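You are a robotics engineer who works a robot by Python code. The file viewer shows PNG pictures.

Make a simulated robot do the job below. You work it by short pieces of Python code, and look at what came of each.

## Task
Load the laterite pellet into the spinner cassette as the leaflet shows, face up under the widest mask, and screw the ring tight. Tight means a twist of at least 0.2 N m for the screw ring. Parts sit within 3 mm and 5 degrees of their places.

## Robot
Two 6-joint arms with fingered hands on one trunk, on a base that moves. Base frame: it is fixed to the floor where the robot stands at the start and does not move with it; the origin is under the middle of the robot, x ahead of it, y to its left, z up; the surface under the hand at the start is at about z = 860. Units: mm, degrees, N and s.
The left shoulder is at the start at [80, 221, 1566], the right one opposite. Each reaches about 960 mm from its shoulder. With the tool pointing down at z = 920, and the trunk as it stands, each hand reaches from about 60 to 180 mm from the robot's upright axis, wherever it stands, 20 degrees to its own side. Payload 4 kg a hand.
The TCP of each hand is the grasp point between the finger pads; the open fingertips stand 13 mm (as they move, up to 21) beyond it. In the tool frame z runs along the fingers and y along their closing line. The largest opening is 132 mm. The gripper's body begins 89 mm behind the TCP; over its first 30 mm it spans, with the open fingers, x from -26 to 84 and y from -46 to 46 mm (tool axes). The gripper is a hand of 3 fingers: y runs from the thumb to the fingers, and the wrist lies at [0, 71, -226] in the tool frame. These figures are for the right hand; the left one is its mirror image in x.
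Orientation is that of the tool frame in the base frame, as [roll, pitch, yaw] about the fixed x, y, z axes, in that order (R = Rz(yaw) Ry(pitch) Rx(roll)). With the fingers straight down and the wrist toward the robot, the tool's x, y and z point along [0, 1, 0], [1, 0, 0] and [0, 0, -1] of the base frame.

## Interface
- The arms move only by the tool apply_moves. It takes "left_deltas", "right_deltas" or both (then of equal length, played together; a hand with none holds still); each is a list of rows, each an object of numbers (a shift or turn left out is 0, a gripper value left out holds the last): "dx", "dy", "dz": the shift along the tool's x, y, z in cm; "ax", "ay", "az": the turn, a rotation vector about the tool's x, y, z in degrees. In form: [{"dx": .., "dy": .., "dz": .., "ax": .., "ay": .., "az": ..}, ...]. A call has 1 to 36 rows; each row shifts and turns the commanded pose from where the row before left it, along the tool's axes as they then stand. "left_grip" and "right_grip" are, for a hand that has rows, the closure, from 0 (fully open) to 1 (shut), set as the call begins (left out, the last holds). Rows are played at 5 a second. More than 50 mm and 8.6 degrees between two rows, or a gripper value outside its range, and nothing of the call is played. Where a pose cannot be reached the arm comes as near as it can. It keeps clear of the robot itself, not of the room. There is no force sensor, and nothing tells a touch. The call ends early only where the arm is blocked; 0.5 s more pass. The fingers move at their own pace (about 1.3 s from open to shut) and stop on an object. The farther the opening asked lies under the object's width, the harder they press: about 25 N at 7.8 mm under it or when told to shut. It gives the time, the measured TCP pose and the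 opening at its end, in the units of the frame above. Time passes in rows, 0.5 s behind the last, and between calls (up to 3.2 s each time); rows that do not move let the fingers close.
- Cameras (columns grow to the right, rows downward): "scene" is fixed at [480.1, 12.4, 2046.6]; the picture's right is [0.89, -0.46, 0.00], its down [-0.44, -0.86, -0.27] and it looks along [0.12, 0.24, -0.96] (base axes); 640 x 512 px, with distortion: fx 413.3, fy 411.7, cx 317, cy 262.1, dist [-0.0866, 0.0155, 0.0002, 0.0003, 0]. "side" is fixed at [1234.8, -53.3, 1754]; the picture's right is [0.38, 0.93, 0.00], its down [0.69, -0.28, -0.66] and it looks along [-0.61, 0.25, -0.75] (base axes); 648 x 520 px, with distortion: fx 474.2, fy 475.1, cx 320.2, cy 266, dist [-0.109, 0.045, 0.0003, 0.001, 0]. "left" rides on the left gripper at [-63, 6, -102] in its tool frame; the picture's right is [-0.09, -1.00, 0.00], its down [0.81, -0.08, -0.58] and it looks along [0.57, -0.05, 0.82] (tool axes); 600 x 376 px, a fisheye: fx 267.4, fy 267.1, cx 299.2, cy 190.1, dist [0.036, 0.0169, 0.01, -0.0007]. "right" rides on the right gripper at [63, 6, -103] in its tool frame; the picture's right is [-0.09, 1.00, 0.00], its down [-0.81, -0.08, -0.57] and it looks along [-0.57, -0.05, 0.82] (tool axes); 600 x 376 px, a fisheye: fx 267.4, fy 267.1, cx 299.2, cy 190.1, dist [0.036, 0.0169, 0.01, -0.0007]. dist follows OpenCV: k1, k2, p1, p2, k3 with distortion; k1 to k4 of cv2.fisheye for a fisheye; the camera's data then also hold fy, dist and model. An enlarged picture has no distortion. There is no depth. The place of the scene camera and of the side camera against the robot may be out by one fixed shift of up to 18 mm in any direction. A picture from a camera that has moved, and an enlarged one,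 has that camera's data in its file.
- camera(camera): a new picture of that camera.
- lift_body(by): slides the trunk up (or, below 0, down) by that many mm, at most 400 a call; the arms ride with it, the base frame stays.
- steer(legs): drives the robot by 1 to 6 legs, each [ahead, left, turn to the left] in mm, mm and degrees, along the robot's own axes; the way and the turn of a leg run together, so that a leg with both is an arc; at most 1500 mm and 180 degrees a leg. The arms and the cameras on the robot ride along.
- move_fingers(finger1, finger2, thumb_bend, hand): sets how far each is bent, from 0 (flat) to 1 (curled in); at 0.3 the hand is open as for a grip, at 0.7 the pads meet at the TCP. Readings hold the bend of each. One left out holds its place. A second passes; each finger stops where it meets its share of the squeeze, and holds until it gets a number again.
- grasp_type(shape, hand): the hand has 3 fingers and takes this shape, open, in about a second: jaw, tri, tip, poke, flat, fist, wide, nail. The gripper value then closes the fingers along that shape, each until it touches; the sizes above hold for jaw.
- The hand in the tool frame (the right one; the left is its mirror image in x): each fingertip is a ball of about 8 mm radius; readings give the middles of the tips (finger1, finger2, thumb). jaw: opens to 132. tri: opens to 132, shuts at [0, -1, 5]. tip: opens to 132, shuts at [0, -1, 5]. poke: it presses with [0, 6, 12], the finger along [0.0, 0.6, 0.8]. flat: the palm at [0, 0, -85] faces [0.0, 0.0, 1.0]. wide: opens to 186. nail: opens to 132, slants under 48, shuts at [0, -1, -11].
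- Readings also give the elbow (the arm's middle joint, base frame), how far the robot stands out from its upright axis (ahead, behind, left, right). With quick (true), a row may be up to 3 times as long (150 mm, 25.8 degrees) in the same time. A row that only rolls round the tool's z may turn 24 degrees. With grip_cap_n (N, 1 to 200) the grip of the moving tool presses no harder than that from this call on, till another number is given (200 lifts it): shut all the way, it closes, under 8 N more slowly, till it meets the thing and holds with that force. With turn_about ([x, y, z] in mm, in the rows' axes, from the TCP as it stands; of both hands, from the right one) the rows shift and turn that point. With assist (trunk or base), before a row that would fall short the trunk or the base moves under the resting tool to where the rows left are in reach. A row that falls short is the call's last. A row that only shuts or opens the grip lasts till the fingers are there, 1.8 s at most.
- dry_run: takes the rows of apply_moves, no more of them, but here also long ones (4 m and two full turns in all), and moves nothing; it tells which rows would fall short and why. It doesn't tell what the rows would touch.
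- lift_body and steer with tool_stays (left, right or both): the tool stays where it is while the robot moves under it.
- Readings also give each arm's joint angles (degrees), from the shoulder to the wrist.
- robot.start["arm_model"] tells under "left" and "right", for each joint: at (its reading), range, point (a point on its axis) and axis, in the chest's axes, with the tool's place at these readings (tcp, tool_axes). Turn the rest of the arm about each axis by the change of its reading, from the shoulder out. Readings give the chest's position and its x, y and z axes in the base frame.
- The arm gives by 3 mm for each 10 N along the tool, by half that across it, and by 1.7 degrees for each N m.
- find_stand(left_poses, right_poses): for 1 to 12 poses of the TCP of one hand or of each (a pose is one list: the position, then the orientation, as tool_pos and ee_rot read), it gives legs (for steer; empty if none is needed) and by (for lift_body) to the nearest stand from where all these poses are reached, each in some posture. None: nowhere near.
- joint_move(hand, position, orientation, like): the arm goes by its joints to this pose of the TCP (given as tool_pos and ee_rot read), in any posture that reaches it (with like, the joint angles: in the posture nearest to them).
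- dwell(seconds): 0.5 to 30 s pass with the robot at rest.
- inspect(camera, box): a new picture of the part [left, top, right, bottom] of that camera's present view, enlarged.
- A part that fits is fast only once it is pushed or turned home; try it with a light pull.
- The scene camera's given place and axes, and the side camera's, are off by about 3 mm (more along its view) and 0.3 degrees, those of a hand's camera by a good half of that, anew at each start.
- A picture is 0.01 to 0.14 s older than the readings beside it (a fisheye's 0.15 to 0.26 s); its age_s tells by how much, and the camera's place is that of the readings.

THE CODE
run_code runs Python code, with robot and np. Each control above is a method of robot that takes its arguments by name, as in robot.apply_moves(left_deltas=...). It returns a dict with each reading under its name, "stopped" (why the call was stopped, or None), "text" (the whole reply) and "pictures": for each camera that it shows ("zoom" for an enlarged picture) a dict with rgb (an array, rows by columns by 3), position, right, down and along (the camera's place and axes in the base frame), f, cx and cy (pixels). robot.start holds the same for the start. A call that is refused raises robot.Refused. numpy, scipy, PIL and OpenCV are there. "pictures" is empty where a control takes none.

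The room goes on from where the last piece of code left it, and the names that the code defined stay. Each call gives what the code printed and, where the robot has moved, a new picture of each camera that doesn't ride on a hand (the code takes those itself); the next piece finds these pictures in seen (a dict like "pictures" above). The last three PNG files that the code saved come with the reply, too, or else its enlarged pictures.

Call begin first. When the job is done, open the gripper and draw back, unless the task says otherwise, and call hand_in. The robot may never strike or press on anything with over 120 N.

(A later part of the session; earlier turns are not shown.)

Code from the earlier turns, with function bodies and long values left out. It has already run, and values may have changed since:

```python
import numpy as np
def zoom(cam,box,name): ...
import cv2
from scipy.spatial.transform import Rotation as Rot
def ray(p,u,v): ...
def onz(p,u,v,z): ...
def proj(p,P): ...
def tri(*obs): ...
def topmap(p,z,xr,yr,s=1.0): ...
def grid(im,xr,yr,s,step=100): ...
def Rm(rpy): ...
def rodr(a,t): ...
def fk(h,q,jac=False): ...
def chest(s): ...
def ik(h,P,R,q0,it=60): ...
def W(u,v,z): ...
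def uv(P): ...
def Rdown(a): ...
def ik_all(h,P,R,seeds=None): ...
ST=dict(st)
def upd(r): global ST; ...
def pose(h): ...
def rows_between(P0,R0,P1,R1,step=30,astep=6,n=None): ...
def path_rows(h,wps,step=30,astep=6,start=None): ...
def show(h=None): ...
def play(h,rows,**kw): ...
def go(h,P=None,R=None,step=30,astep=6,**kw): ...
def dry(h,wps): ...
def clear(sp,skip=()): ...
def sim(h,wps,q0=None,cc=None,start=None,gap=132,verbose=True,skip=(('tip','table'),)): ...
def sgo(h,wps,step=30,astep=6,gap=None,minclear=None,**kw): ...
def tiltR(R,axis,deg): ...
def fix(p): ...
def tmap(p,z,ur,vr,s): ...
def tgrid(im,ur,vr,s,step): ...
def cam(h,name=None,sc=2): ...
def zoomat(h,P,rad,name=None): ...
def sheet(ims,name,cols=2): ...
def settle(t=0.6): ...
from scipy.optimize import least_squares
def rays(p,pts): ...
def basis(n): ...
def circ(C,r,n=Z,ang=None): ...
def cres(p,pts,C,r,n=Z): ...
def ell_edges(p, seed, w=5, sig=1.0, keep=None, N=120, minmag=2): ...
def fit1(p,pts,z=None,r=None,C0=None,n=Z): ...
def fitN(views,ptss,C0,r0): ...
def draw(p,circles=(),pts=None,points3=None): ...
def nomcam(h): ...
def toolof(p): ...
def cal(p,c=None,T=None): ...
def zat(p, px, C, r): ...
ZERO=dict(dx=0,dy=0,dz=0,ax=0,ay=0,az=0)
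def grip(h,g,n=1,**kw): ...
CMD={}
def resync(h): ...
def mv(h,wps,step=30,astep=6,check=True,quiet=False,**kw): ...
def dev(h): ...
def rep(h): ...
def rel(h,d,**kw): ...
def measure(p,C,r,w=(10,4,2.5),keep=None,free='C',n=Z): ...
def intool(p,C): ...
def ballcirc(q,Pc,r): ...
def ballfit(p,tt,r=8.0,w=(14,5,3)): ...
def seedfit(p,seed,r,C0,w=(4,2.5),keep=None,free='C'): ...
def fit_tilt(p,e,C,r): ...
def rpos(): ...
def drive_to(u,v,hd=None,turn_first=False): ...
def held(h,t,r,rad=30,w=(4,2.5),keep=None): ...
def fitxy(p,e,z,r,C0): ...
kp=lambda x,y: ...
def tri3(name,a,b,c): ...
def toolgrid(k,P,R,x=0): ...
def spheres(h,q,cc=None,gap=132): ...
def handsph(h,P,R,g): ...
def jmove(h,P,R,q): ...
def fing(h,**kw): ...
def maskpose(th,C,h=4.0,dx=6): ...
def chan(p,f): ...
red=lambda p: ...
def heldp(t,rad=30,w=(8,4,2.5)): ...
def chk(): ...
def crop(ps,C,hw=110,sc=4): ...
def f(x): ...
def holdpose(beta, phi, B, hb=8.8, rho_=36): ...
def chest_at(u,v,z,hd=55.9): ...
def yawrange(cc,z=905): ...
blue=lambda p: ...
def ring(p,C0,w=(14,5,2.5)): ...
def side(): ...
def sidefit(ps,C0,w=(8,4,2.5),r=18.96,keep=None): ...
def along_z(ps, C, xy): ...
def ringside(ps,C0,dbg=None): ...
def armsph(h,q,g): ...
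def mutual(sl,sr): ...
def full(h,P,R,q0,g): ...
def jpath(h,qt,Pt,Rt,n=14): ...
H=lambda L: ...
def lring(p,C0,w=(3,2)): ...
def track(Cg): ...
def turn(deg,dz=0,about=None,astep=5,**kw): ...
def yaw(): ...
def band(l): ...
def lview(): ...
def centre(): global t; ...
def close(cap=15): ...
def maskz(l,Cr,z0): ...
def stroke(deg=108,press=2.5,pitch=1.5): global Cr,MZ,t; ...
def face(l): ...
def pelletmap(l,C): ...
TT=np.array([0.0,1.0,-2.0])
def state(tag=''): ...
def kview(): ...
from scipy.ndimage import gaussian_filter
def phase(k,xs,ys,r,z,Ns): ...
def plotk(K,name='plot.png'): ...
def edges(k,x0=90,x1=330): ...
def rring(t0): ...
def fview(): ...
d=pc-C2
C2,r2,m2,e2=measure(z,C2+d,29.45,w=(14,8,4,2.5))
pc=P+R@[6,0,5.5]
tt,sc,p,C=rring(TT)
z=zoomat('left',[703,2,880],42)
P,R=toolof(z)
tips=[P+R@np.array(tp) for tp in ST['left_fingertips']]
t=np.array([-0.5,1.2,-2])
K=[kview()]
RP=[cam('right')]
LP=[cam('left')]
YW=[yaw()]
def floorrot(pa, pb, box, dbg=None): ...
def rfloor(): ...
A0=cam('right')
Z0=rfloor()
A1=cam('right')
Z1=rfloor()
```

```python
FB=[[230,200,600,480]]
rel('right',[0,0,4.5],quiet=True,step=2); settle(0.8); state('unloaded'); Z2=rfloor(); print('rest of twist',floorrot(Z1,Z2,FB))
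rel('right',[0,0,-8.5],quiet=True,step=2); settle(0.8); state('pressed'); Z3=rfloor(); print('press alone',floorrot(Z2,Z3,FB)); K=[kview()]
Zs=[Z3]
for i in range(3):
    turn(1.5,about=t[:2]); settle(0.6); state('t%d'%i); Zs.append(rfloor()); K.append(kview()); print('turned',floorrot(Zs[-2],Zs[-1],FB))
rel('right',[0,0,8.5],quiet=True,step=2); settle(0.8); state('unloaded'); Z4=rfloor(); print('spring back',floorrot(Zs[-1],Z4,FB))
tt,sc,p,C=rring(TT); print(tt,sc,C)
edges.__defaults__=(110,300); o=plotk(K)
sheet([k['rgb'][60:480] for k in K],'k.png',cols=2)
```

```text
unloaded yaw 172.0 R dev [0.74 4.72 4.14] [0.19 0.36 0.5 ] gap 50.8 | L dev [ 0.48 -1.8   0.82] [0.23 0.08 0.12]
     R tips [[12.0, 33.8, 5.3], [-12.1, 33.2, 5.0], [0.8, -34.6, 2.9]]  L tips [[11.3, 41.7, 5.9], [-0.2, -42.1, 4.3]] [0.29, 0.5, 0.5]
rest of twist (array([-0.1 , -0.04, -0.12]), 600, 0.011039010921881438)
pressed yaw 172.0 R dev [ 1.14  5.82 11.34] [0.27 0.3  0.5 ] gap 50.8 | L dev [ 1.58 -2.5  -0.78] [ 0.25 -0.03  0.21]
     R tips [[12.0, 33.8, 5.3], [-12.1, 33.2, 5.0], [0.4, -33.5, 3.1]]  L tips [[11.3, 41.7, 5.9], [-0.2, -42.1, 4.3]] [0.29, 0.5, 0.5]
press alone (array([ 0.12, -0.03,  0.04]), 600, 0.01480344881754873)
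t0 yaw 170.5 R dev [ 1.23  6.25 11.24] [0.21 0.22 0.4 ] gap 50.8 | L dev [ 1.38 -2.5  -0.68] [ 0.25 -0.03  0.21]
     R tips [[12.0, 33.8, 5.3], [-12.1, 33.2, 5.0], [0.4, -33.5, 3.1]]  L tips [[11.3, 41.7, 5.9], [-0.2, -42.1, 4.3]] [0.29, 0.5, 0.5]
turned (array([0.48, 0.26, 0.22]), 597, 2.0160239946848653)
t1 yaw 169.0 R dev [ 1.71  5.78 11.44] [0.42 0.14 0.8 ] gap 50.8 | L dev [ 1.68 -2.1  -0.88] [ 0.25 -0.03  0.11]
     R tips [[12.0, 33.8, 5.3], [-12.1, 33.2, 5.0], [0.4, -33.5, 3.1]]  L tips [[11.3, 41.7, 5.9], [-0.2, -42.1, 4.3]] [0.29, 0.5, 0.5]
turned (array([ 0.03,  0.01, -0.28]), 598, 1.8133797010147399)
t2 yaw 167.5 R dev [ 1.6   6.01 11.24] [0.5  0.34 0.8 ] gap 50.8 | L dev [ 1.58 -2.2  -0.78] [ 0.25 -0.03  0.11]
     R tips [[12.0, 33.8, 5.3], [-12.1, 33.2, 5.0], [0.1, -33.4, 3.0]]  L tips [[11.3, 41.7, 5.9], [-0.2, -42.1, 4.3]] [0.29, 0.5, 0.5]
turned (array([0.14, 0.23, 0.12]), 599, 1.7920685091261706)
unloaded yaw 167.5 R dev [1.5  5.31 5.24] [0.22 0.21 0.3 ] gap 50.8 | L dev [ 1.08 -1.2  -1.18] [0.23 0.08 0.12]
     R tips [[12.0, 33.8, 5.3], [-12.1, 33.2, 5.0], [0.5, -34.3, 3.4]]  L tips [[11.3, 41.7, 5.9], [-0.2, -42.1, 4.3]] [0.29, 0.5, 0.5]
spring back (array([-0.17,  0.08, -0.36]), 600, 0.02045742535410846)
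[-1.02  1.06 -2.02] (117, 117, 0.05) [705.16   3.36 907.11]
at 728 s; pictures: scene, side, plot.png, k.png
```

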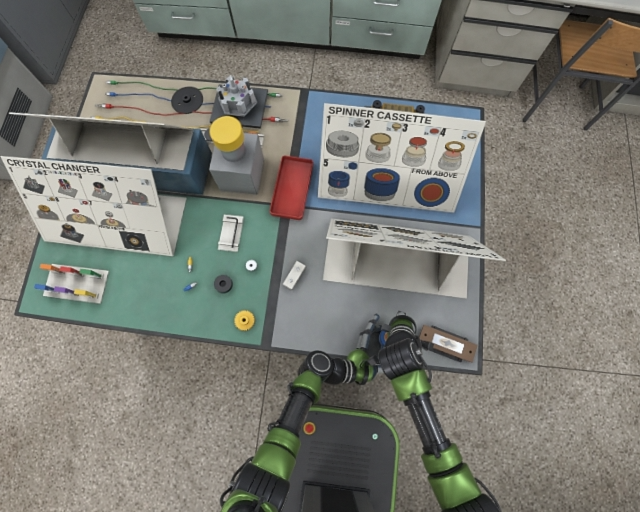

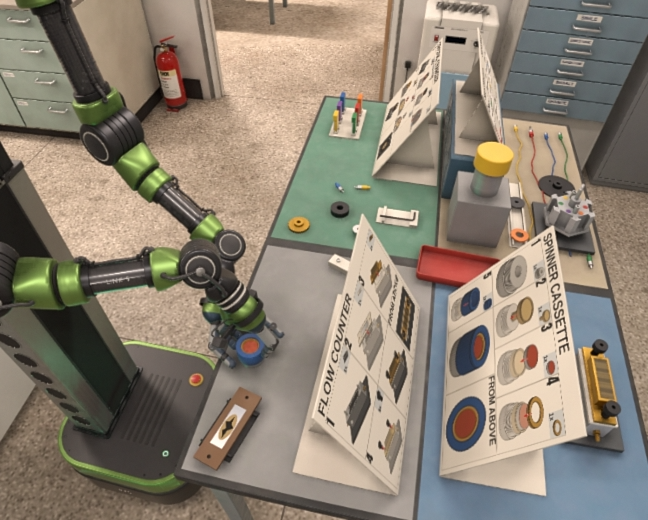

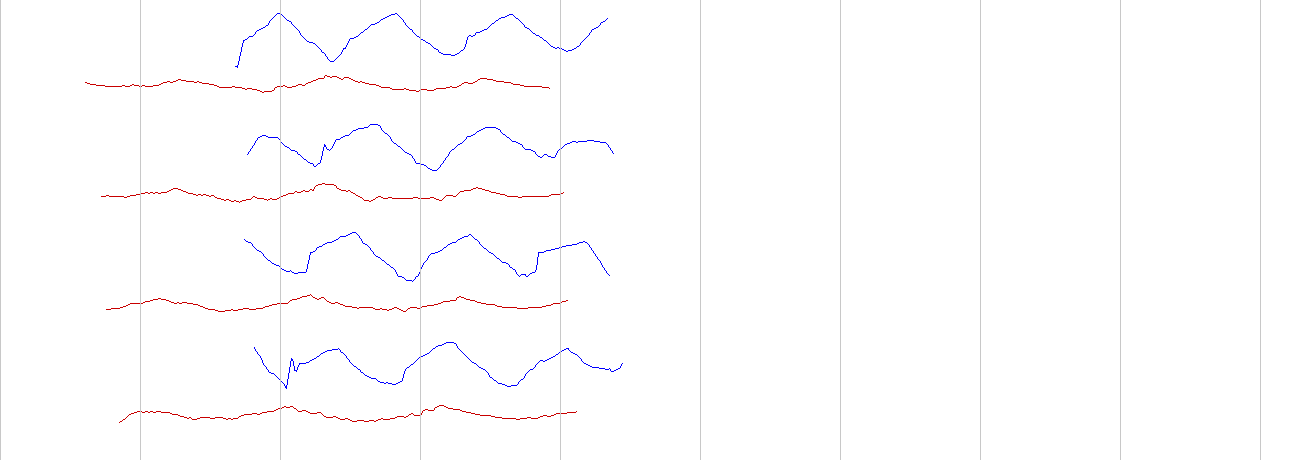

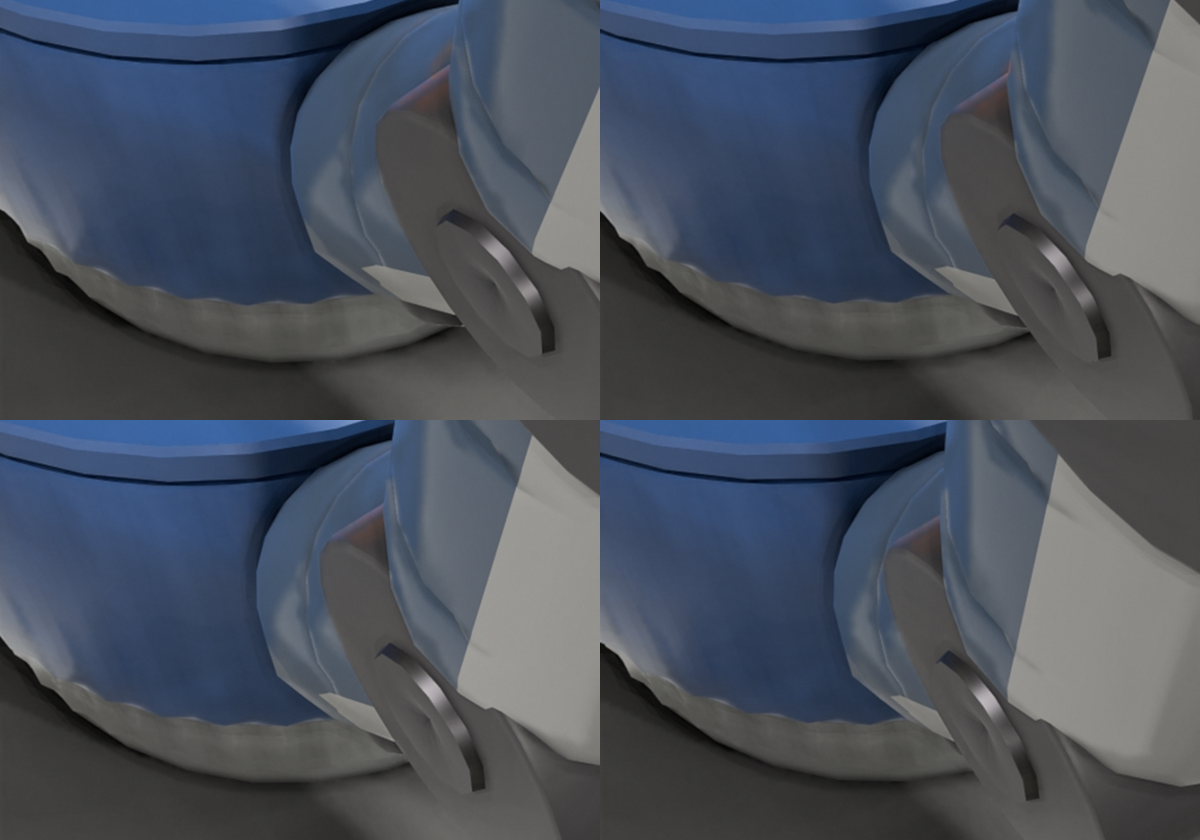

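```python
grip('right',0.48); settle(0.6); Z5=rfloor(); print('on opening',floorrot(Z4,Z5,FB)); state('open')
tt,sc,p,C=rring(TT); print(tt,sc,C)
assert np.linalg.norm((tt-TT)[:2])<4
d=CMD['right'][1]@(tt-TT); d[2]=0; rel('right',d,quiet=True)
turn(-(188-yaw()),about=TT[:2]); settle(0.5)
tt,sc,p,C=rring(TT); print(tt,sc,C)
assert np.linalg.norm((tt-TT)[:2])<2.5
REF={188:rfloor()}
for i in range(10):
    turn(2.5,about=TT[:2]); settle(0.6); REF[round(yaw(),1)]=rfloor(); print(round(yaw(),1),dev('right')[1])
turn(-25,about=TT[:2]); settle(0.6); Zb=rfloor(); print('back at start',floorrot(REF[188],Zb,[[230,200,600,480]]))
tt,sc,p,C=rring(TT); print(tt,sc,C)
sheet([cv2.resize(REF[k]['rgb'],(400,400)) for k in (188,183.0,178.0,173.0,168.0,163.0)],'z.png',cols=3)
z=zoomat('left',[701,0,900],42)
C2,r2,m2,e2=measure(z,[703,2,909.0],29.45,w=(14,8,4,2.5)); P,R=toolof(z); pc=P+R@[6,0,5.5]; print(C2,m2,len(e2),'pinch centre',pc)
```

```text
right grip 0.48 gap 68.1 [0.49, 0.49, 0.49] [[12.0, 42.3, 5.2], [-12.6, 41.3, 4.7], [-0.5, -43.1, 3.8]] [704.9, 3.7, 907.0]
on opening (array([ 0.01, -0.  ,  0.  ]), 600, 0.004603791563905451)
open yaw 167.5 R dev [2.5  6.41 5.84] [0.22 0.21 0.3 ] gap 68.1 | L dev [ 0.98 -1.4  -1.28] [0.23 0.08 0.12]
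     R tips [[12.0, 42.3, 5.2], [-12.6, 41.3, 4.7], [-0.5, -43.1, 3.8]]  L tips [[11.3, 41.7, 5.9], [-0.2, -42.1, 4.3]] [0.29, 0.5, 0.5]
[-0.98  0.65 -1.  ] (118, 118, 0.05) [705.93   4.13 906.39]
[ 0.04  0.87 -1.04] (115, 115, 0.06) [704.95   3.14 906.78]
185.5 [0.14 0.26 0.5 ]
183.0 [0.1  0.17 0.5 ]
180.5 [ 0.39  0.22 -0.  ]
178.0 [0.38 0.34 0.4 ]
175.5 [0.33 0.25 0.5 ]
173.0 [0.26 0.3  0.4 ]
170.5 [0.35 0.22 0.4 ]
168.0 [0.22 0.21 0.3 ]
165.5 [0.16 0.27 0.4 ]
163.0 [0.17 0.27 0.3 ]
back at start (array([ 0.22, -0.23,  0.01]), 528, 0.029104722508178853)
[ 1.68  0.12 -0.87] (114, 114, 0.05) [705.12   3.35 905.85]
[704.76   3.75 908.14] 0.12097627516623355 118 pinch centre [703.79   0.68 870.39]
at 747 s; pictures: scene, side, z.png
```

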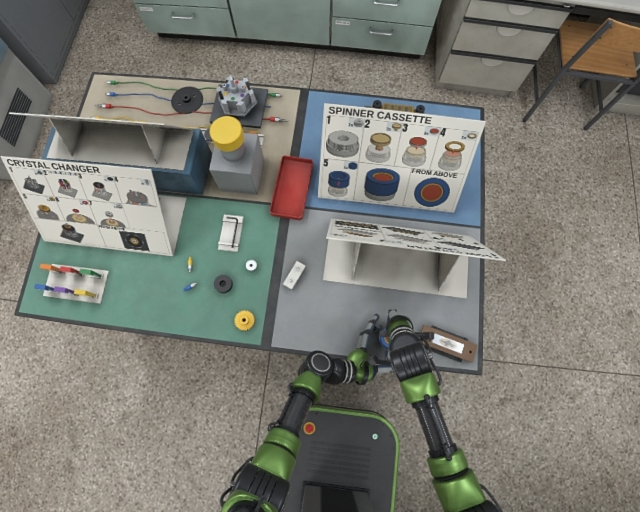

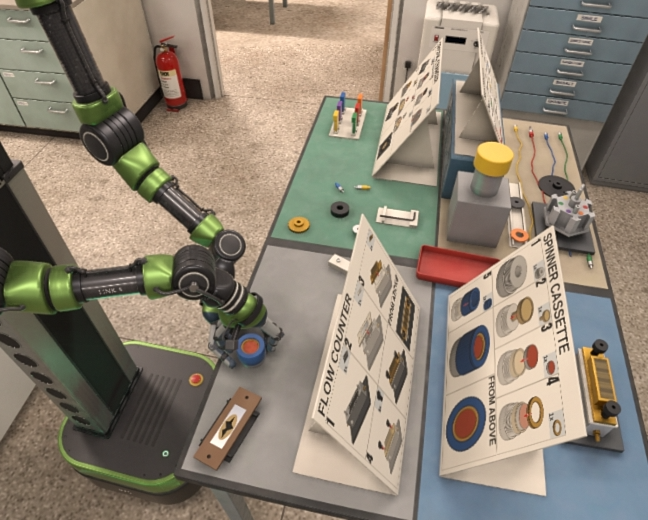

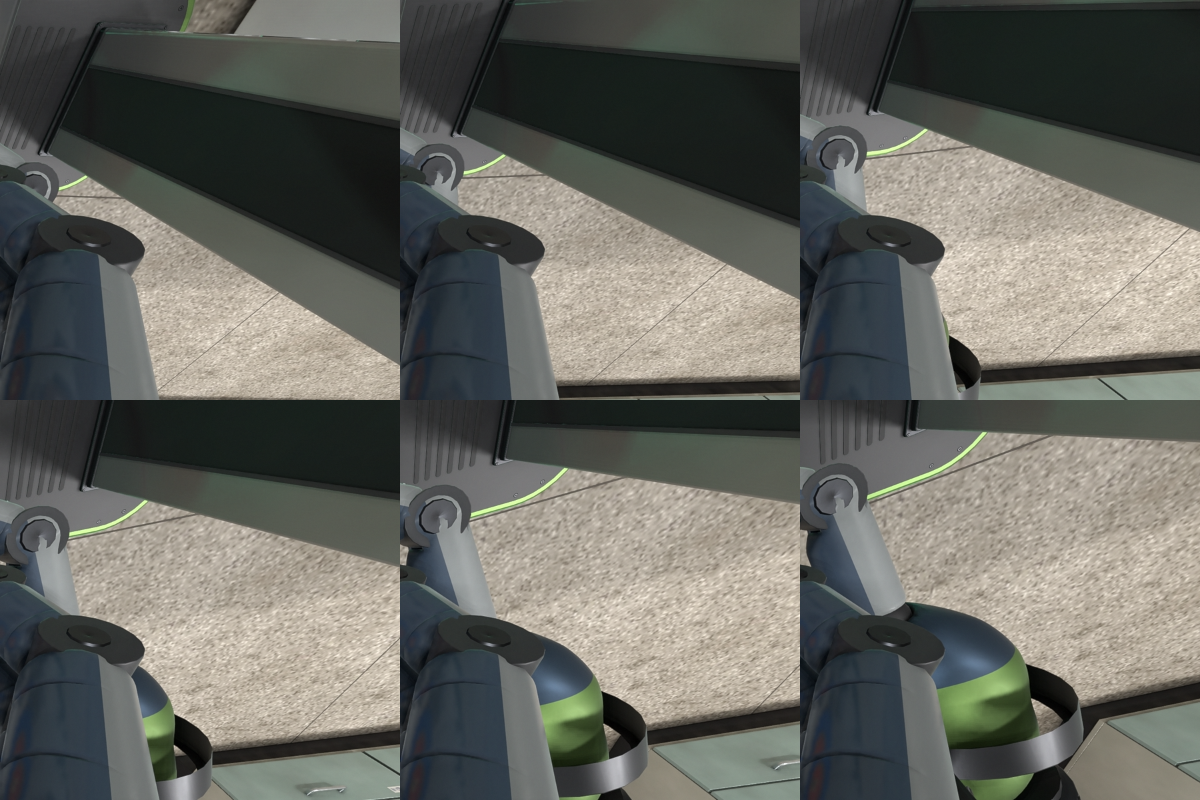

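```python
d=CMD['right'][1]@(tt-TT); d[2]=0; rel('right',d*0.6,quiet=True)
close(35); state('closed')
rel('right',[-1.5,-5.5,0],quiet=True,step=3); settle(0.5)
z=zoomat('left',[701,0,900],42)
C2,r2,m2,e2=measure(z,[703,-2,909.0],29.45,w=(14,8,4,2.5)); P,R=toolof(z); pc=P+R@[6,0,5.5]; print(C2,m2,len(e2),'pinch centre',pc)
state('moved')
rel('right',[0,0,-10],quiet=True,step=2); settle(0.6); state('pressed')
upd(robot.apply_moves(left_deltas=[ZERO],grip_cap_n=20))
fing('left',finger2=0.56,thumb_bend=0.525)
fing('left',finger2=0.63,thumb_bend=0.59); settle(0.6); state('firm')
tt,sc,p,C=rring(TT); print(tt,sc,C)
FB=[[260,330,600,480],[230,200,600,330]]
def fbox(y): return [[250,420,480,590]] if y>184 else [[250,330,560,520]] if y>176 else [[270,230,600,470]]
print(floorrot(REF[188],rfloor(),fbox(188)))
z=zoomat('left',[703,2,880],42); P,R=toolof(z); tips=[P+R@np.array(tp) for tp in ST['left_fingertips']]; print(tips)
sheet([z,p],'z.png')
```

```text
closed yaw 188.0 R dev [1.46 6.72 4.64] [ 0.45  0.   -0.  ] gap 51.5 | L dev [ 0.98 -1.3  -1.28] [0.23 0.08 0.12]
     R tips [[11.9, 34.5, 4.7], [-11.8, 33.2, 5.2], [-0.2, -34.2, 2.8]]  L tips [[11.3, 41.7, 5.9], [-0.2, -42.1, 4.3]] [0.29, 0.5, 0.5]
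[704.29  -3.15 908.65] 0.15051783796072726 114 pinch centre [703.89   0.88 870.34]
moved yaw 188.0 R dev [1.36 4.52 5.14] [ 0.45  0.   -0.1 ] gap 51.5 | L dev [ 1.08 -1.2  -1.28] [0.23 0.08 0.12]
     R tips [[11.9, 34.5, 4.7], [-11.8, 33.2, 5.2], [-0.2, -34.2, 2.8]]  L tips [[11.3, 41.7, 5.9], [-0.2, -42.1, 4.3]] [0.29, 0.5, 0.5]
pressed yaw 188.0 R dev [ 1.46  5.42 14.24] [ 0.27  0.09 -0.1 ] gap 51.5 | L dev [ 0.18 -1.9   0.12] [ 0.25 -0.03  0.21]
     R tips [[11.9, 34.5, 4.7], [-11.8, 33.2, 5.2], [0.2, -32.9, 2.9]]  L tips [[11.3, 41.7, 5.9], [-0.2, -42.1, 4.3]] [0.29, 0.5, 0.5]
gap 99.7 [0.29, 0.56, 0.52] [[-12.0, 74.3, 5.5], [12.2, 31.1, 4.9], [-0.1, -38.6, 4.2]]
gap 90.9 [0.29, 0.53, 0.57] [[-12.0, 74.3, 5.5], [12.2, 34.0, 7.7], [-0.1, -31.3, 3.7]]
firm yaw 188.0 R dev [ 1.86  7.42 14.94] [ 0.49  0.31 -0.1 ] gap 51.7 | L dev [ 1.18 -4.2  -1.28] [0.2  0.09 0.13]
     R tips [[11.9, 34.5, 4.7], [-11.8, 33.2, 5.2], [0.0, -33.6, 3.1]]  L tips [[12.2, 34.8, 8.0], [-0.2, -30.3, 4.2]] [0.29, 0.53, 0.57]
[ 0.71  1.43 -3.05] (111, 111, 0.05) [705.66  -0.34 907.06]
(array([ 0.24, -0.16, -0.04]), 600, 0.02337324981420182)
[array([699.87,  68.42, 898.18]), array([698.58,  32.82, 868.46]), array([709.28, -32.67, 870.33])]
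at 757 s; pictures: scene, side, z.png
```

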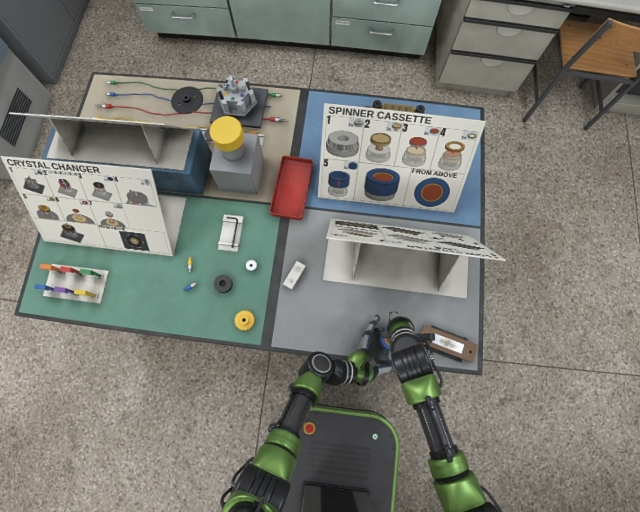

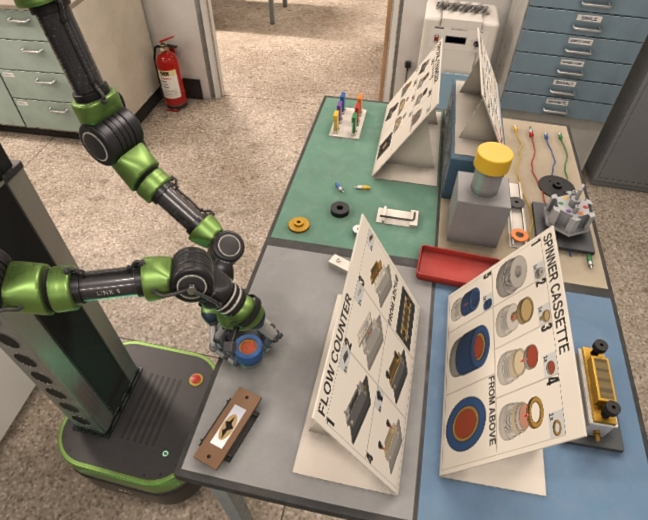

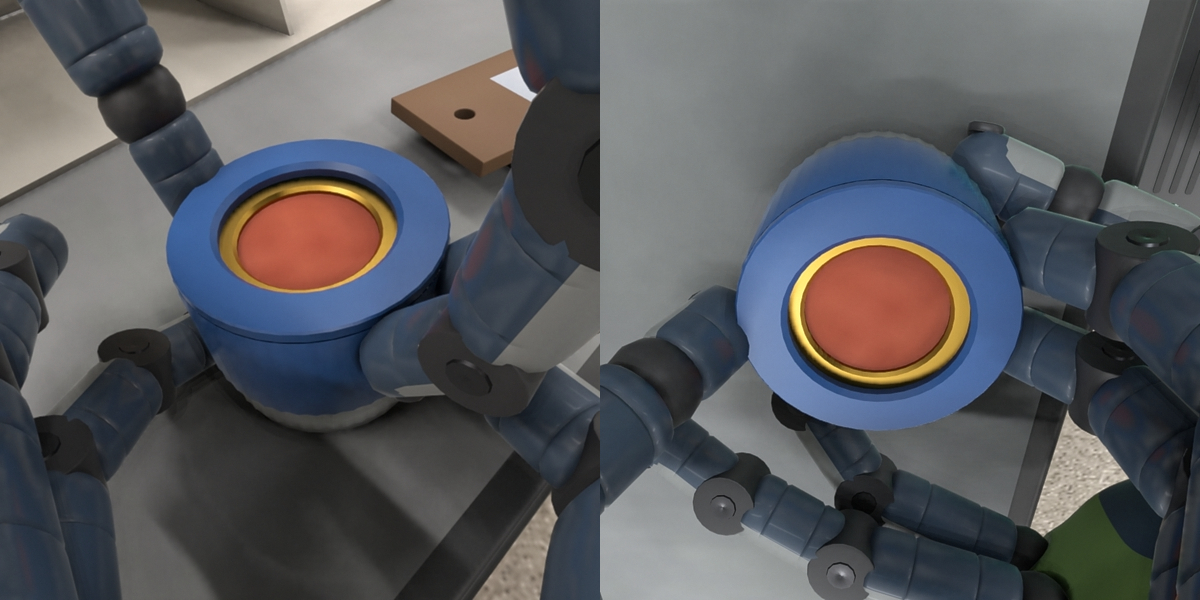

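```python
t=np.array([0.0,1.2,-2])
K=[kview()]; LP=[cam('left')]; TQ=[]
for i in range(7):
    turn(2.5,about=t[:2]); settle(0.6); y=round(yaw(),1); Zc=rfloor(); fr=floorrot(REF[y],Zc,fbox(y)); TQ.append(fr[0][2]/1.7)
    print('yaw',y,'floor',fr,'twist %.2f'%TQ[-1],'R',dev('right'),'L',dev('left'),ST['left_fingertips'][1:],ST['left_bend']); K.append(kview()); LP.append(cam('left'))
    if TQ[-1]>0.55 and fr[2]<0.2: break
edges.__defaults__=(110,300); o=plotk(K)
sheet([k['rgb'][60:480] for k in (K[0],K[2],K[-2],K[-1])],'k.png',cols=2)
```

```text
yaw 185.5 floor (array([ 0.44, -0.07,  0.18]), 600, 0.022881453903340808) twist 0.11 R (array([ 0.91,  7.44, 13.84]), array([0.73, 0.29, 0.6 ])) L (array([ 0.98, -4.1 , -1.38]), array([ 0.34,  0.15, -0.2 ])) [[12.2, 34.8, 8.0], [-0.2, -30.3, 4.2]] [0.29, 0.53, 0.57]
yaw 183.0 floor (array([ 0.45, -0.29,  0.19]), 600, 0.034490905018379744) twist 0.11 R (array([ 1.27,  8.77, 12.94]), array([0.77, 0.12, 0.7 ])) L (array([ 0.78, -4.  , -1.48]), array([ 0.41,  0.13, -0.21])) [[12.5, 35.5, 8.3], [0.5, -28.7, 4.8]] [0.29, 0.52, 0.58]
yaw 180.5 floor (array([ 0.17, -0.27,  0.38]), 600, 0.013956657264851322) twist 0.22 R (array([ 1.32,  8.9 , 13.94]), array([ 0.58, -0.03,  0.4 ])) L (array([ 0.18, -5.  , -2.28]), array([ 0.21,  0.29, -0.17])) [[12.0, 37.1, 7.9], [-0.2, -27.9, 3.6]] [0.29, 0.52, 0.58]
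yaw 178.0 floor (array([ 0.14, -0.12,  0.49]), 600, 0.01783623677687375) twist 0.29 R (array([ 1.58,  9.33, 13.94]), array([0.48, 0.15, 0.7 ])) L (array([-0.02, -5.  , -2.38]), array([ 0.09,  0.32, -0.24])) [[12.0, 37.1, 7.9], [0.2, -26.7, 3.0]] [0.29, 0.52, 0.58]
yaw 175.5 floor (array([ 0.52, -0.21,  0.55]), 599, 0.024860800042485278) twist 0.32 R (array([ 2.44,  9.86, 13.24]), array([0.91, 0.17, 0.9 ])) L (array([-0.32, -5.3 , -2.48]), array([ 0.09,  0.32, -0.24])) [[12.0, 37.1, 7.9], [0.2, -26.7, 3.0]] [0.29, 0.52, 0.58]
yaw 173.0 floor (array([0.94, 0.87, 0.44]), 595, 1.979483267515375) twist 0.26 R (array([ 2.4 ,  9.89, 13.24]), array([ 0.52, -0.32,  1.1 ])) L (array([-0.12, -5.8 , -3.08]), array([ 0.09,  0.32, -0.34])) [[12.0, 37.1, 7.9], [0.2, -26.7, 3.0]] [0.29, 0.52, 0.58]
yaw 170.5 floor (array([0.61, 0.38, 0.41]), 599, 2.6977752800124972) twist 0.24 R (array([ 2.56,  9.73, 13.14]), array([ 0.99, -0.12,  0.8 ])) L (array([-0.42, -5.9 , -3.18]), array([ 0.25,  0.28, -0.27])) [[12.0, 37.1, 7.9], [-0.1, -26.3, 3.4]] [0.29, 0.52, 0.58]
at 766 s; pictures: scene, side, plot.png, k.png
```

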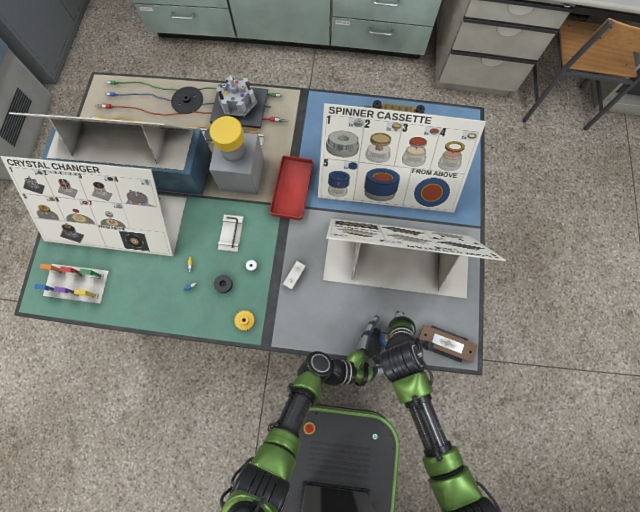

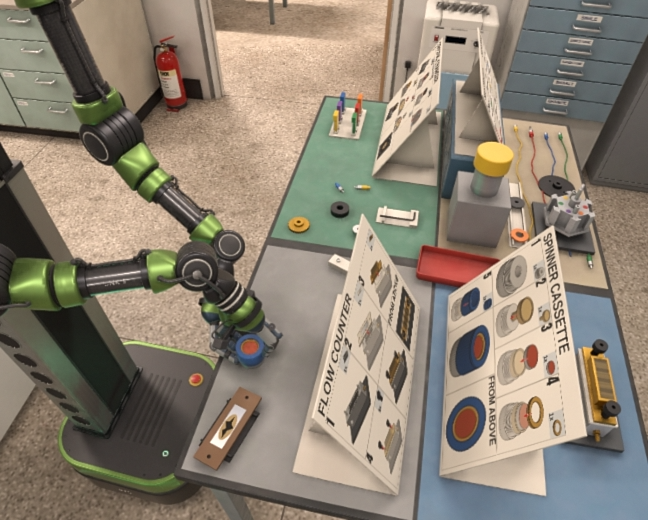

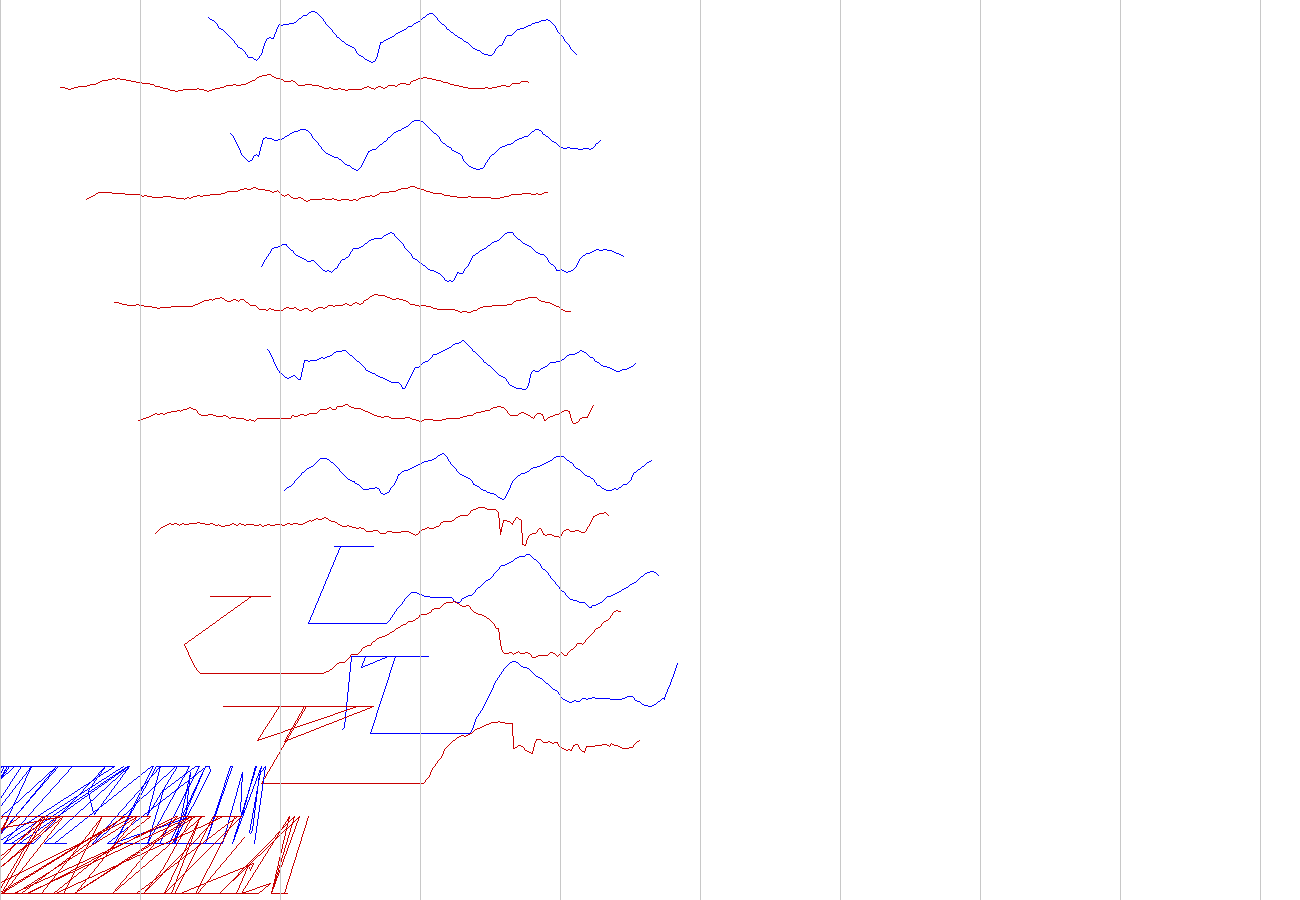

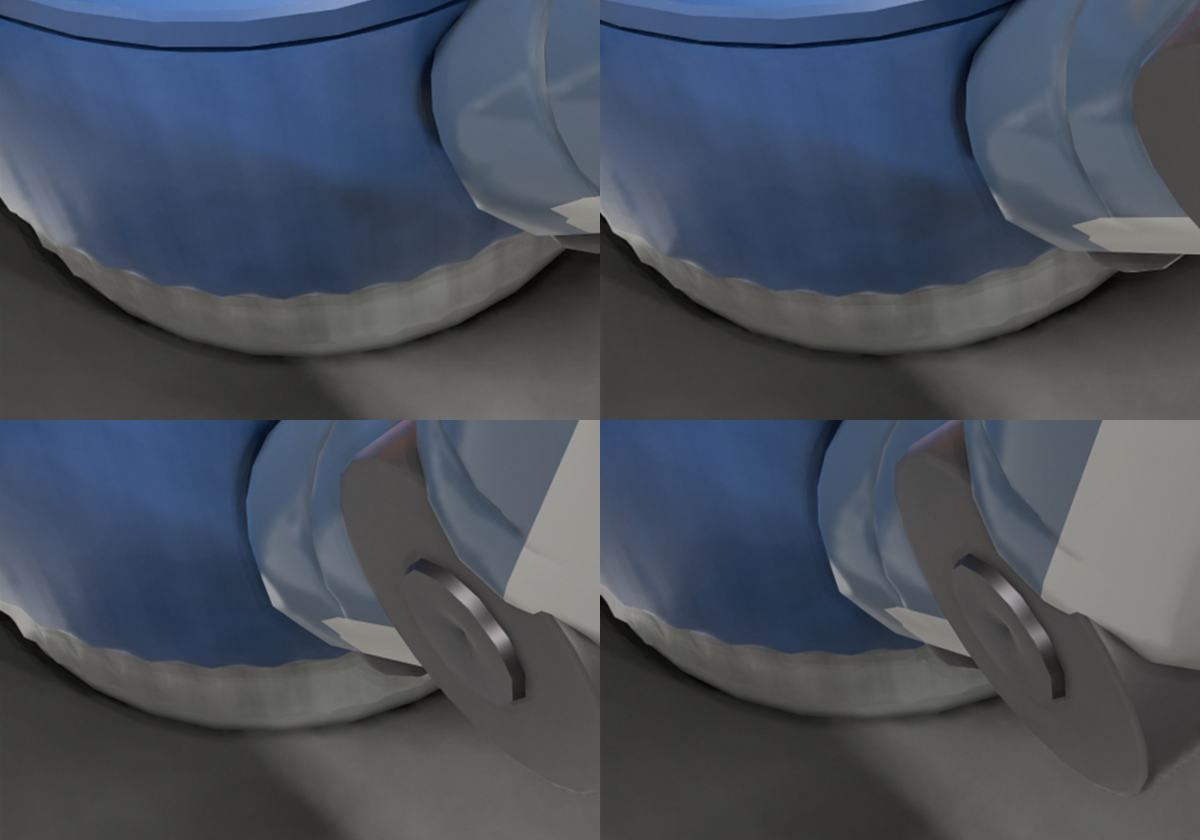

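```python
def floorrot(pa,pb,box):
    qa=fix(dict(pa))
    hp=lambda g:np.clip(128+3*(gaussian_filter(g.astype(float),0.7)-gaussian_filter(g.astype(float),4)),0,255).astype(np.uint8)
    ga,gb=[hp(cv2.cvtColor(x['rgb'],cv2.COLOR_RGB2GRAY)) for x in (pa,pb)]
    b=box[0]; cx,cy=(b[0]+b[2])//2,(b[1]+b[3])//2; cy=min(cy,520); cx=min(cx,520)
    T=ga[cy-30:cy+30,cx-30:cx+30]; r=cv2.matchTemplate(gb[cy-75:cy+75,cx-75:cx+75],T,cv2.TM_CCOEFF_NORMED); l=cv2.minMaxLoc(r)[3]; sh=np.array(l,np.float32)-45
    m=np.zeros_like(ga)
    for b in box: m[b[1]:b[3],b[0]:b[2]]=255
    f=cv2.goodFeaturesToTrack(ga,600,0.01,4,mask=m); g=(f+sh).astype(np.float32)
    g,ok,_=cv2.calcOpticalFlowPyrLK(ga,gb,f,g,winSize=(17,17),maxLevel=1,flags=cv2.OPTFLOW_USE_INITIAL_FLOW)
    f=f[ok[:,0]==1,0].astype(float); g=g[ok[:,0]==1,0].astype(float)
    _,da=rays(qa,f); _,db=rays(qa,g); da/=np.linalg.norm(da,axis=1)[:,None]; db/=np.linalg.norm(db,axis=1)[:,None]
    x=np.zeros(3)
    for fs in (1.5,0.15): s=least_squares(lambda x:((Rot.from_rotvec(np.radians(x)).apply(db)-da)*pa['f']).ravel(),x,loss='cauchy',f_scale=fs); x=s.x
    return s.x,len(f),round(float(np.median(abs(s.fun))),3)
Zc=rfloor(); print(floorrot(REF[170.5],Zc,fbox(170.5)))
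print('earlier table-only test',[floorrot(Zs[i],Zs[i+1],[[270,230,600,470]]) for i in range(3)])
def edges(k,x0=60,x1=300,ya=240,yb=440):
    a=gaussian_filter(k['rgb'].astype(float),(0.8,0.8,0))
    br=(a[...,2]-a[...,0])/(a.sum(2)+1); lum=a.sum(2)
    xs=np.arange(x0,x1); e1=[];e2=[]
    for x in xs:
        col=br[ya:yb,x]; g=col[:-2]-col[2:]; i=g.argmax()
        d=(g[i-1]-g[i+1])/(2*(g[i-1]-2*g[i]+g[i+1])) if 0<i<len(g)-1 else 0
        y1=ya+1+i+d; e1.append(y1)
        y0=int(y1)+10; col=np.log(lum[y0:y0+75,x]); g=col[:-2]-col[2:]; i=g.argmax()
        d=(g[i-1]-g[i+1])/(2*(g[i-1]-2*g[i]+g[i+1])) if 0<i<len(g)-1 else 0
        e2.append(y0+1+i+d)
    return xs,np.array(e1),np.array(e2)
edges.__defaults__=(110,300,240,440); o=plotk(K)
tt,sc,p,C=rring(TT); print(tt,sc,C)
s=side(); sheet([p,s],'z.png')
```

```text
(array([ 0.65, -0.45,  0.44]), 593, 0.025)
earlier table-only test [(array([ 0.03,  0.01, -1.43]), 570, 0.018), (array([ 0.07,  0.02, -1.18]), 578, 0.019), (array([ 0.04,  0.01, -1.66]), 569, 0.027)]
[ 0.62 -0.34 -3.25] (111, 111, 0.05) [706.84   3.1  906.12]
at 766 s; pictures: plot.png, z.png
```

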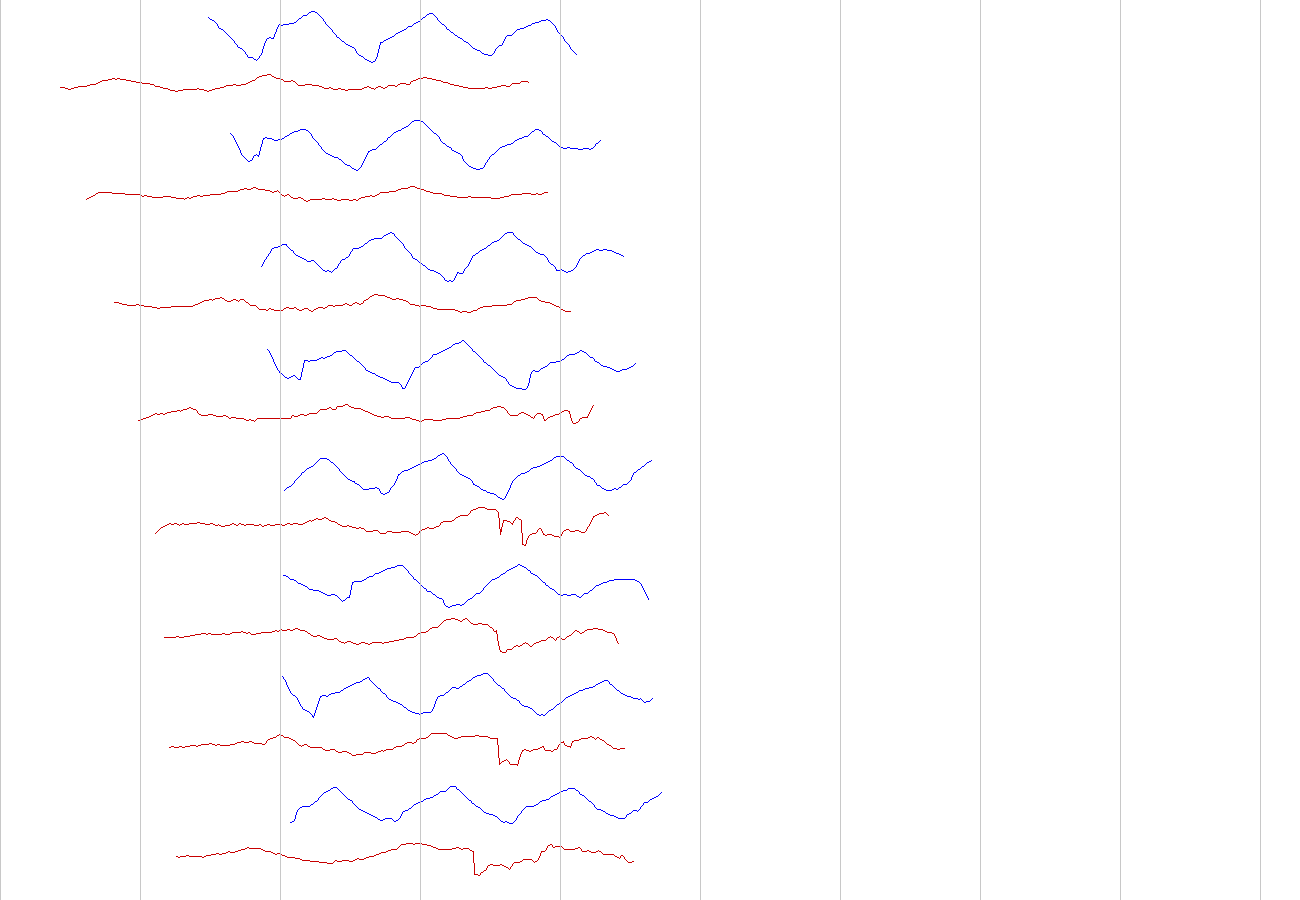

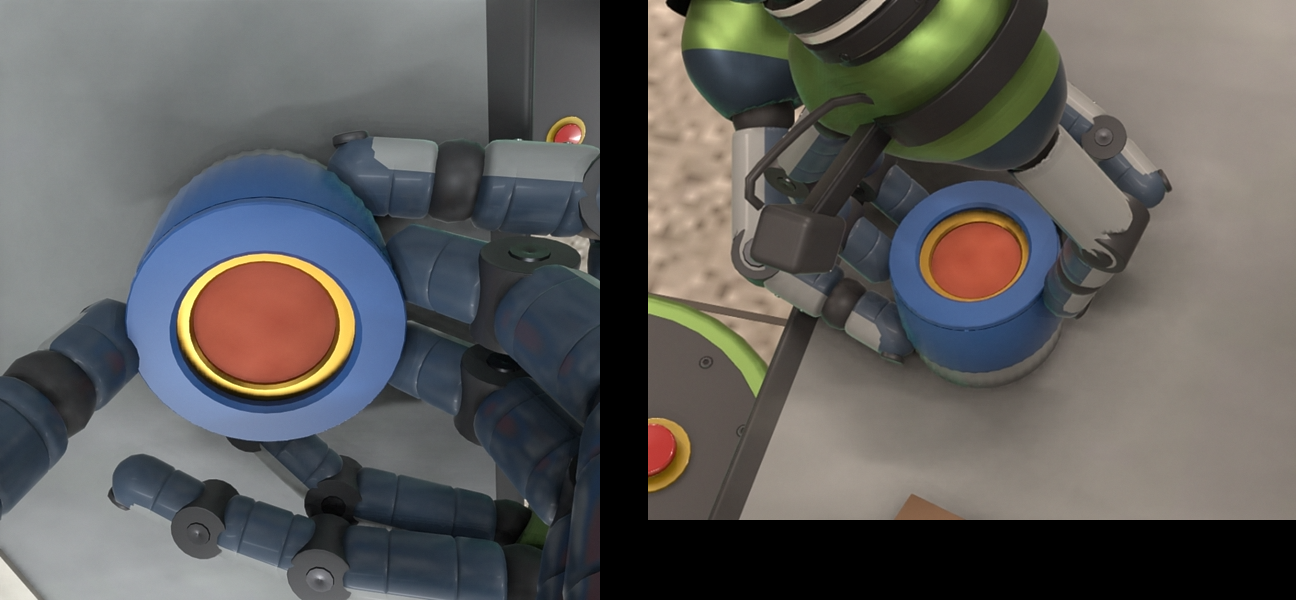

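```python
FB=[[270,230,600,470]]
fing('left',finger2=0.5,thumb_bend=0.5); settle(0.6); Za=rfloor(); print('left opened',floorrot(Zc,Za,FB)); state()
rel('right',[0,0,9.5],quiet=True,step=2); settle(0.8); Zb=rfloor(); print('unloaded, total',floorrot(Zc,Zb,FB)); state()
rel('left',[0,0,4],quiet=True); fing('left',finger2=0.46,thumb_bend=0.47)
z=zoomat('left',[701,0,900],42)
tt,sc,p,C=rring(TT); print(tt,sc,C)
d=np.array([703.0,1.5])-C[:2]; print(d); assert np.linalg.norm(d)<9
rel('right',[d[0],d[1],0],quiet=True,step=3); settle(0.5)
grip('right',0.48); settle(0.6)
tt,sc,p,C=rring(TT); print(tt,sc,C)
assert np.linalg.norm((tt-TT)[:2])<4
d=CMD['right'][1]@(tt-TT); d[2]=0; rel('right',d,quiet=True)
turn(-(188-yaw()),about=TT[:2]); settle(0.5)
tt,sc,p,C=rring(TT); print(tt,sc,C); state()
z=zoomat('left',[703,2,880],42); sheet([z,p],'z.png')
```

```text
gap 101.1 [0.29, 0.5, 0.51] [[-12.0, 74.3, 5.5], [12.2, 39.8, 6.0], [-0.1, -41.2, 4.1]]
left opened (array([-0.12,  0.04, -0.45]), 599, 0.009)
 yaw 170.5 R dev [ 1.76  9.43 12.24] [ 0.92 -0.05  0.3 ] gap 52.1 | L dev [ 2.18 -0.8   0.52] [ 0.13 -0.    0.23]
     R tips [[11.7, 31.5, 4.2], [-12.1, 31.8, 3.8], [0.0, -35.1, 3.7]]  L tips [[11.1, 40.2, 6.4], [0.9, -41.6, 4.6]] [0.29, 0.5, 0.5]
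unloaded, total (array([-0.66,  0.2 , -0.6 ]), 600, 0.035)
 yaw 170.5 R dev [1.96 5.23 5.34] [0.42 0.01 0.1 ] gap 51.7 | L dev [ 2.48 -0.6   0.32] [0.12 0.11 0.14]
     R tips [[11.7, 33.1, 5.1], [-12.0, 32.2, 4.8], [0.0, -35.1, 3.7]]  L tips [[11.1, 40.2, 6.4], [0.9, -41.6, 4.6]] [0.29, 0.5, 0.5]
gap 106.8 [0.29, 0.46, 0.48] [[-12.0, 74.3, 5.5], [11.8, 47.4, 4.3], [-0.2, -47.1, 3.5]]
[ 0.77  0.36 -2.28] (108, 108, 0.04) [705.57  -2.19 906.73]
[-2.57  3.69]
right grip 0.48 gap 67.8 [0.49, 0.49, 0.49] [[12.1, 41.7, 5.3], [-11.7, 42.4, 5.5], [0.1, -43.0, 4.2]] [701.2, 1.2, 905.5]
[ 1.14  0.62 -1.43] (112, 112, 0.03) [701.72   0.48 906.6 ]
[-0.77  2.04 -2.01] (111, 111, 0.06) [702.75   0.38 906.21]
 yaw 188.0 R dev [2.2  5.68 5.24] [0.45 0.   0.2 ] gap 67.8 | L dev [ 0.28 -2.4  -0.18] [0.12 0.11 0.14]
     R tips [[12.1, 41.7, 5.3], [-11.7, 42.4, 5.5], [0.1, -43.0, 4.2]]  L tips [[11.8, 47.4, 4.3], [-0.2, -47.1, 3.5]] [0.29, 0.46, 0.48]
at 778 s; pictures: scene, side, z.png
```

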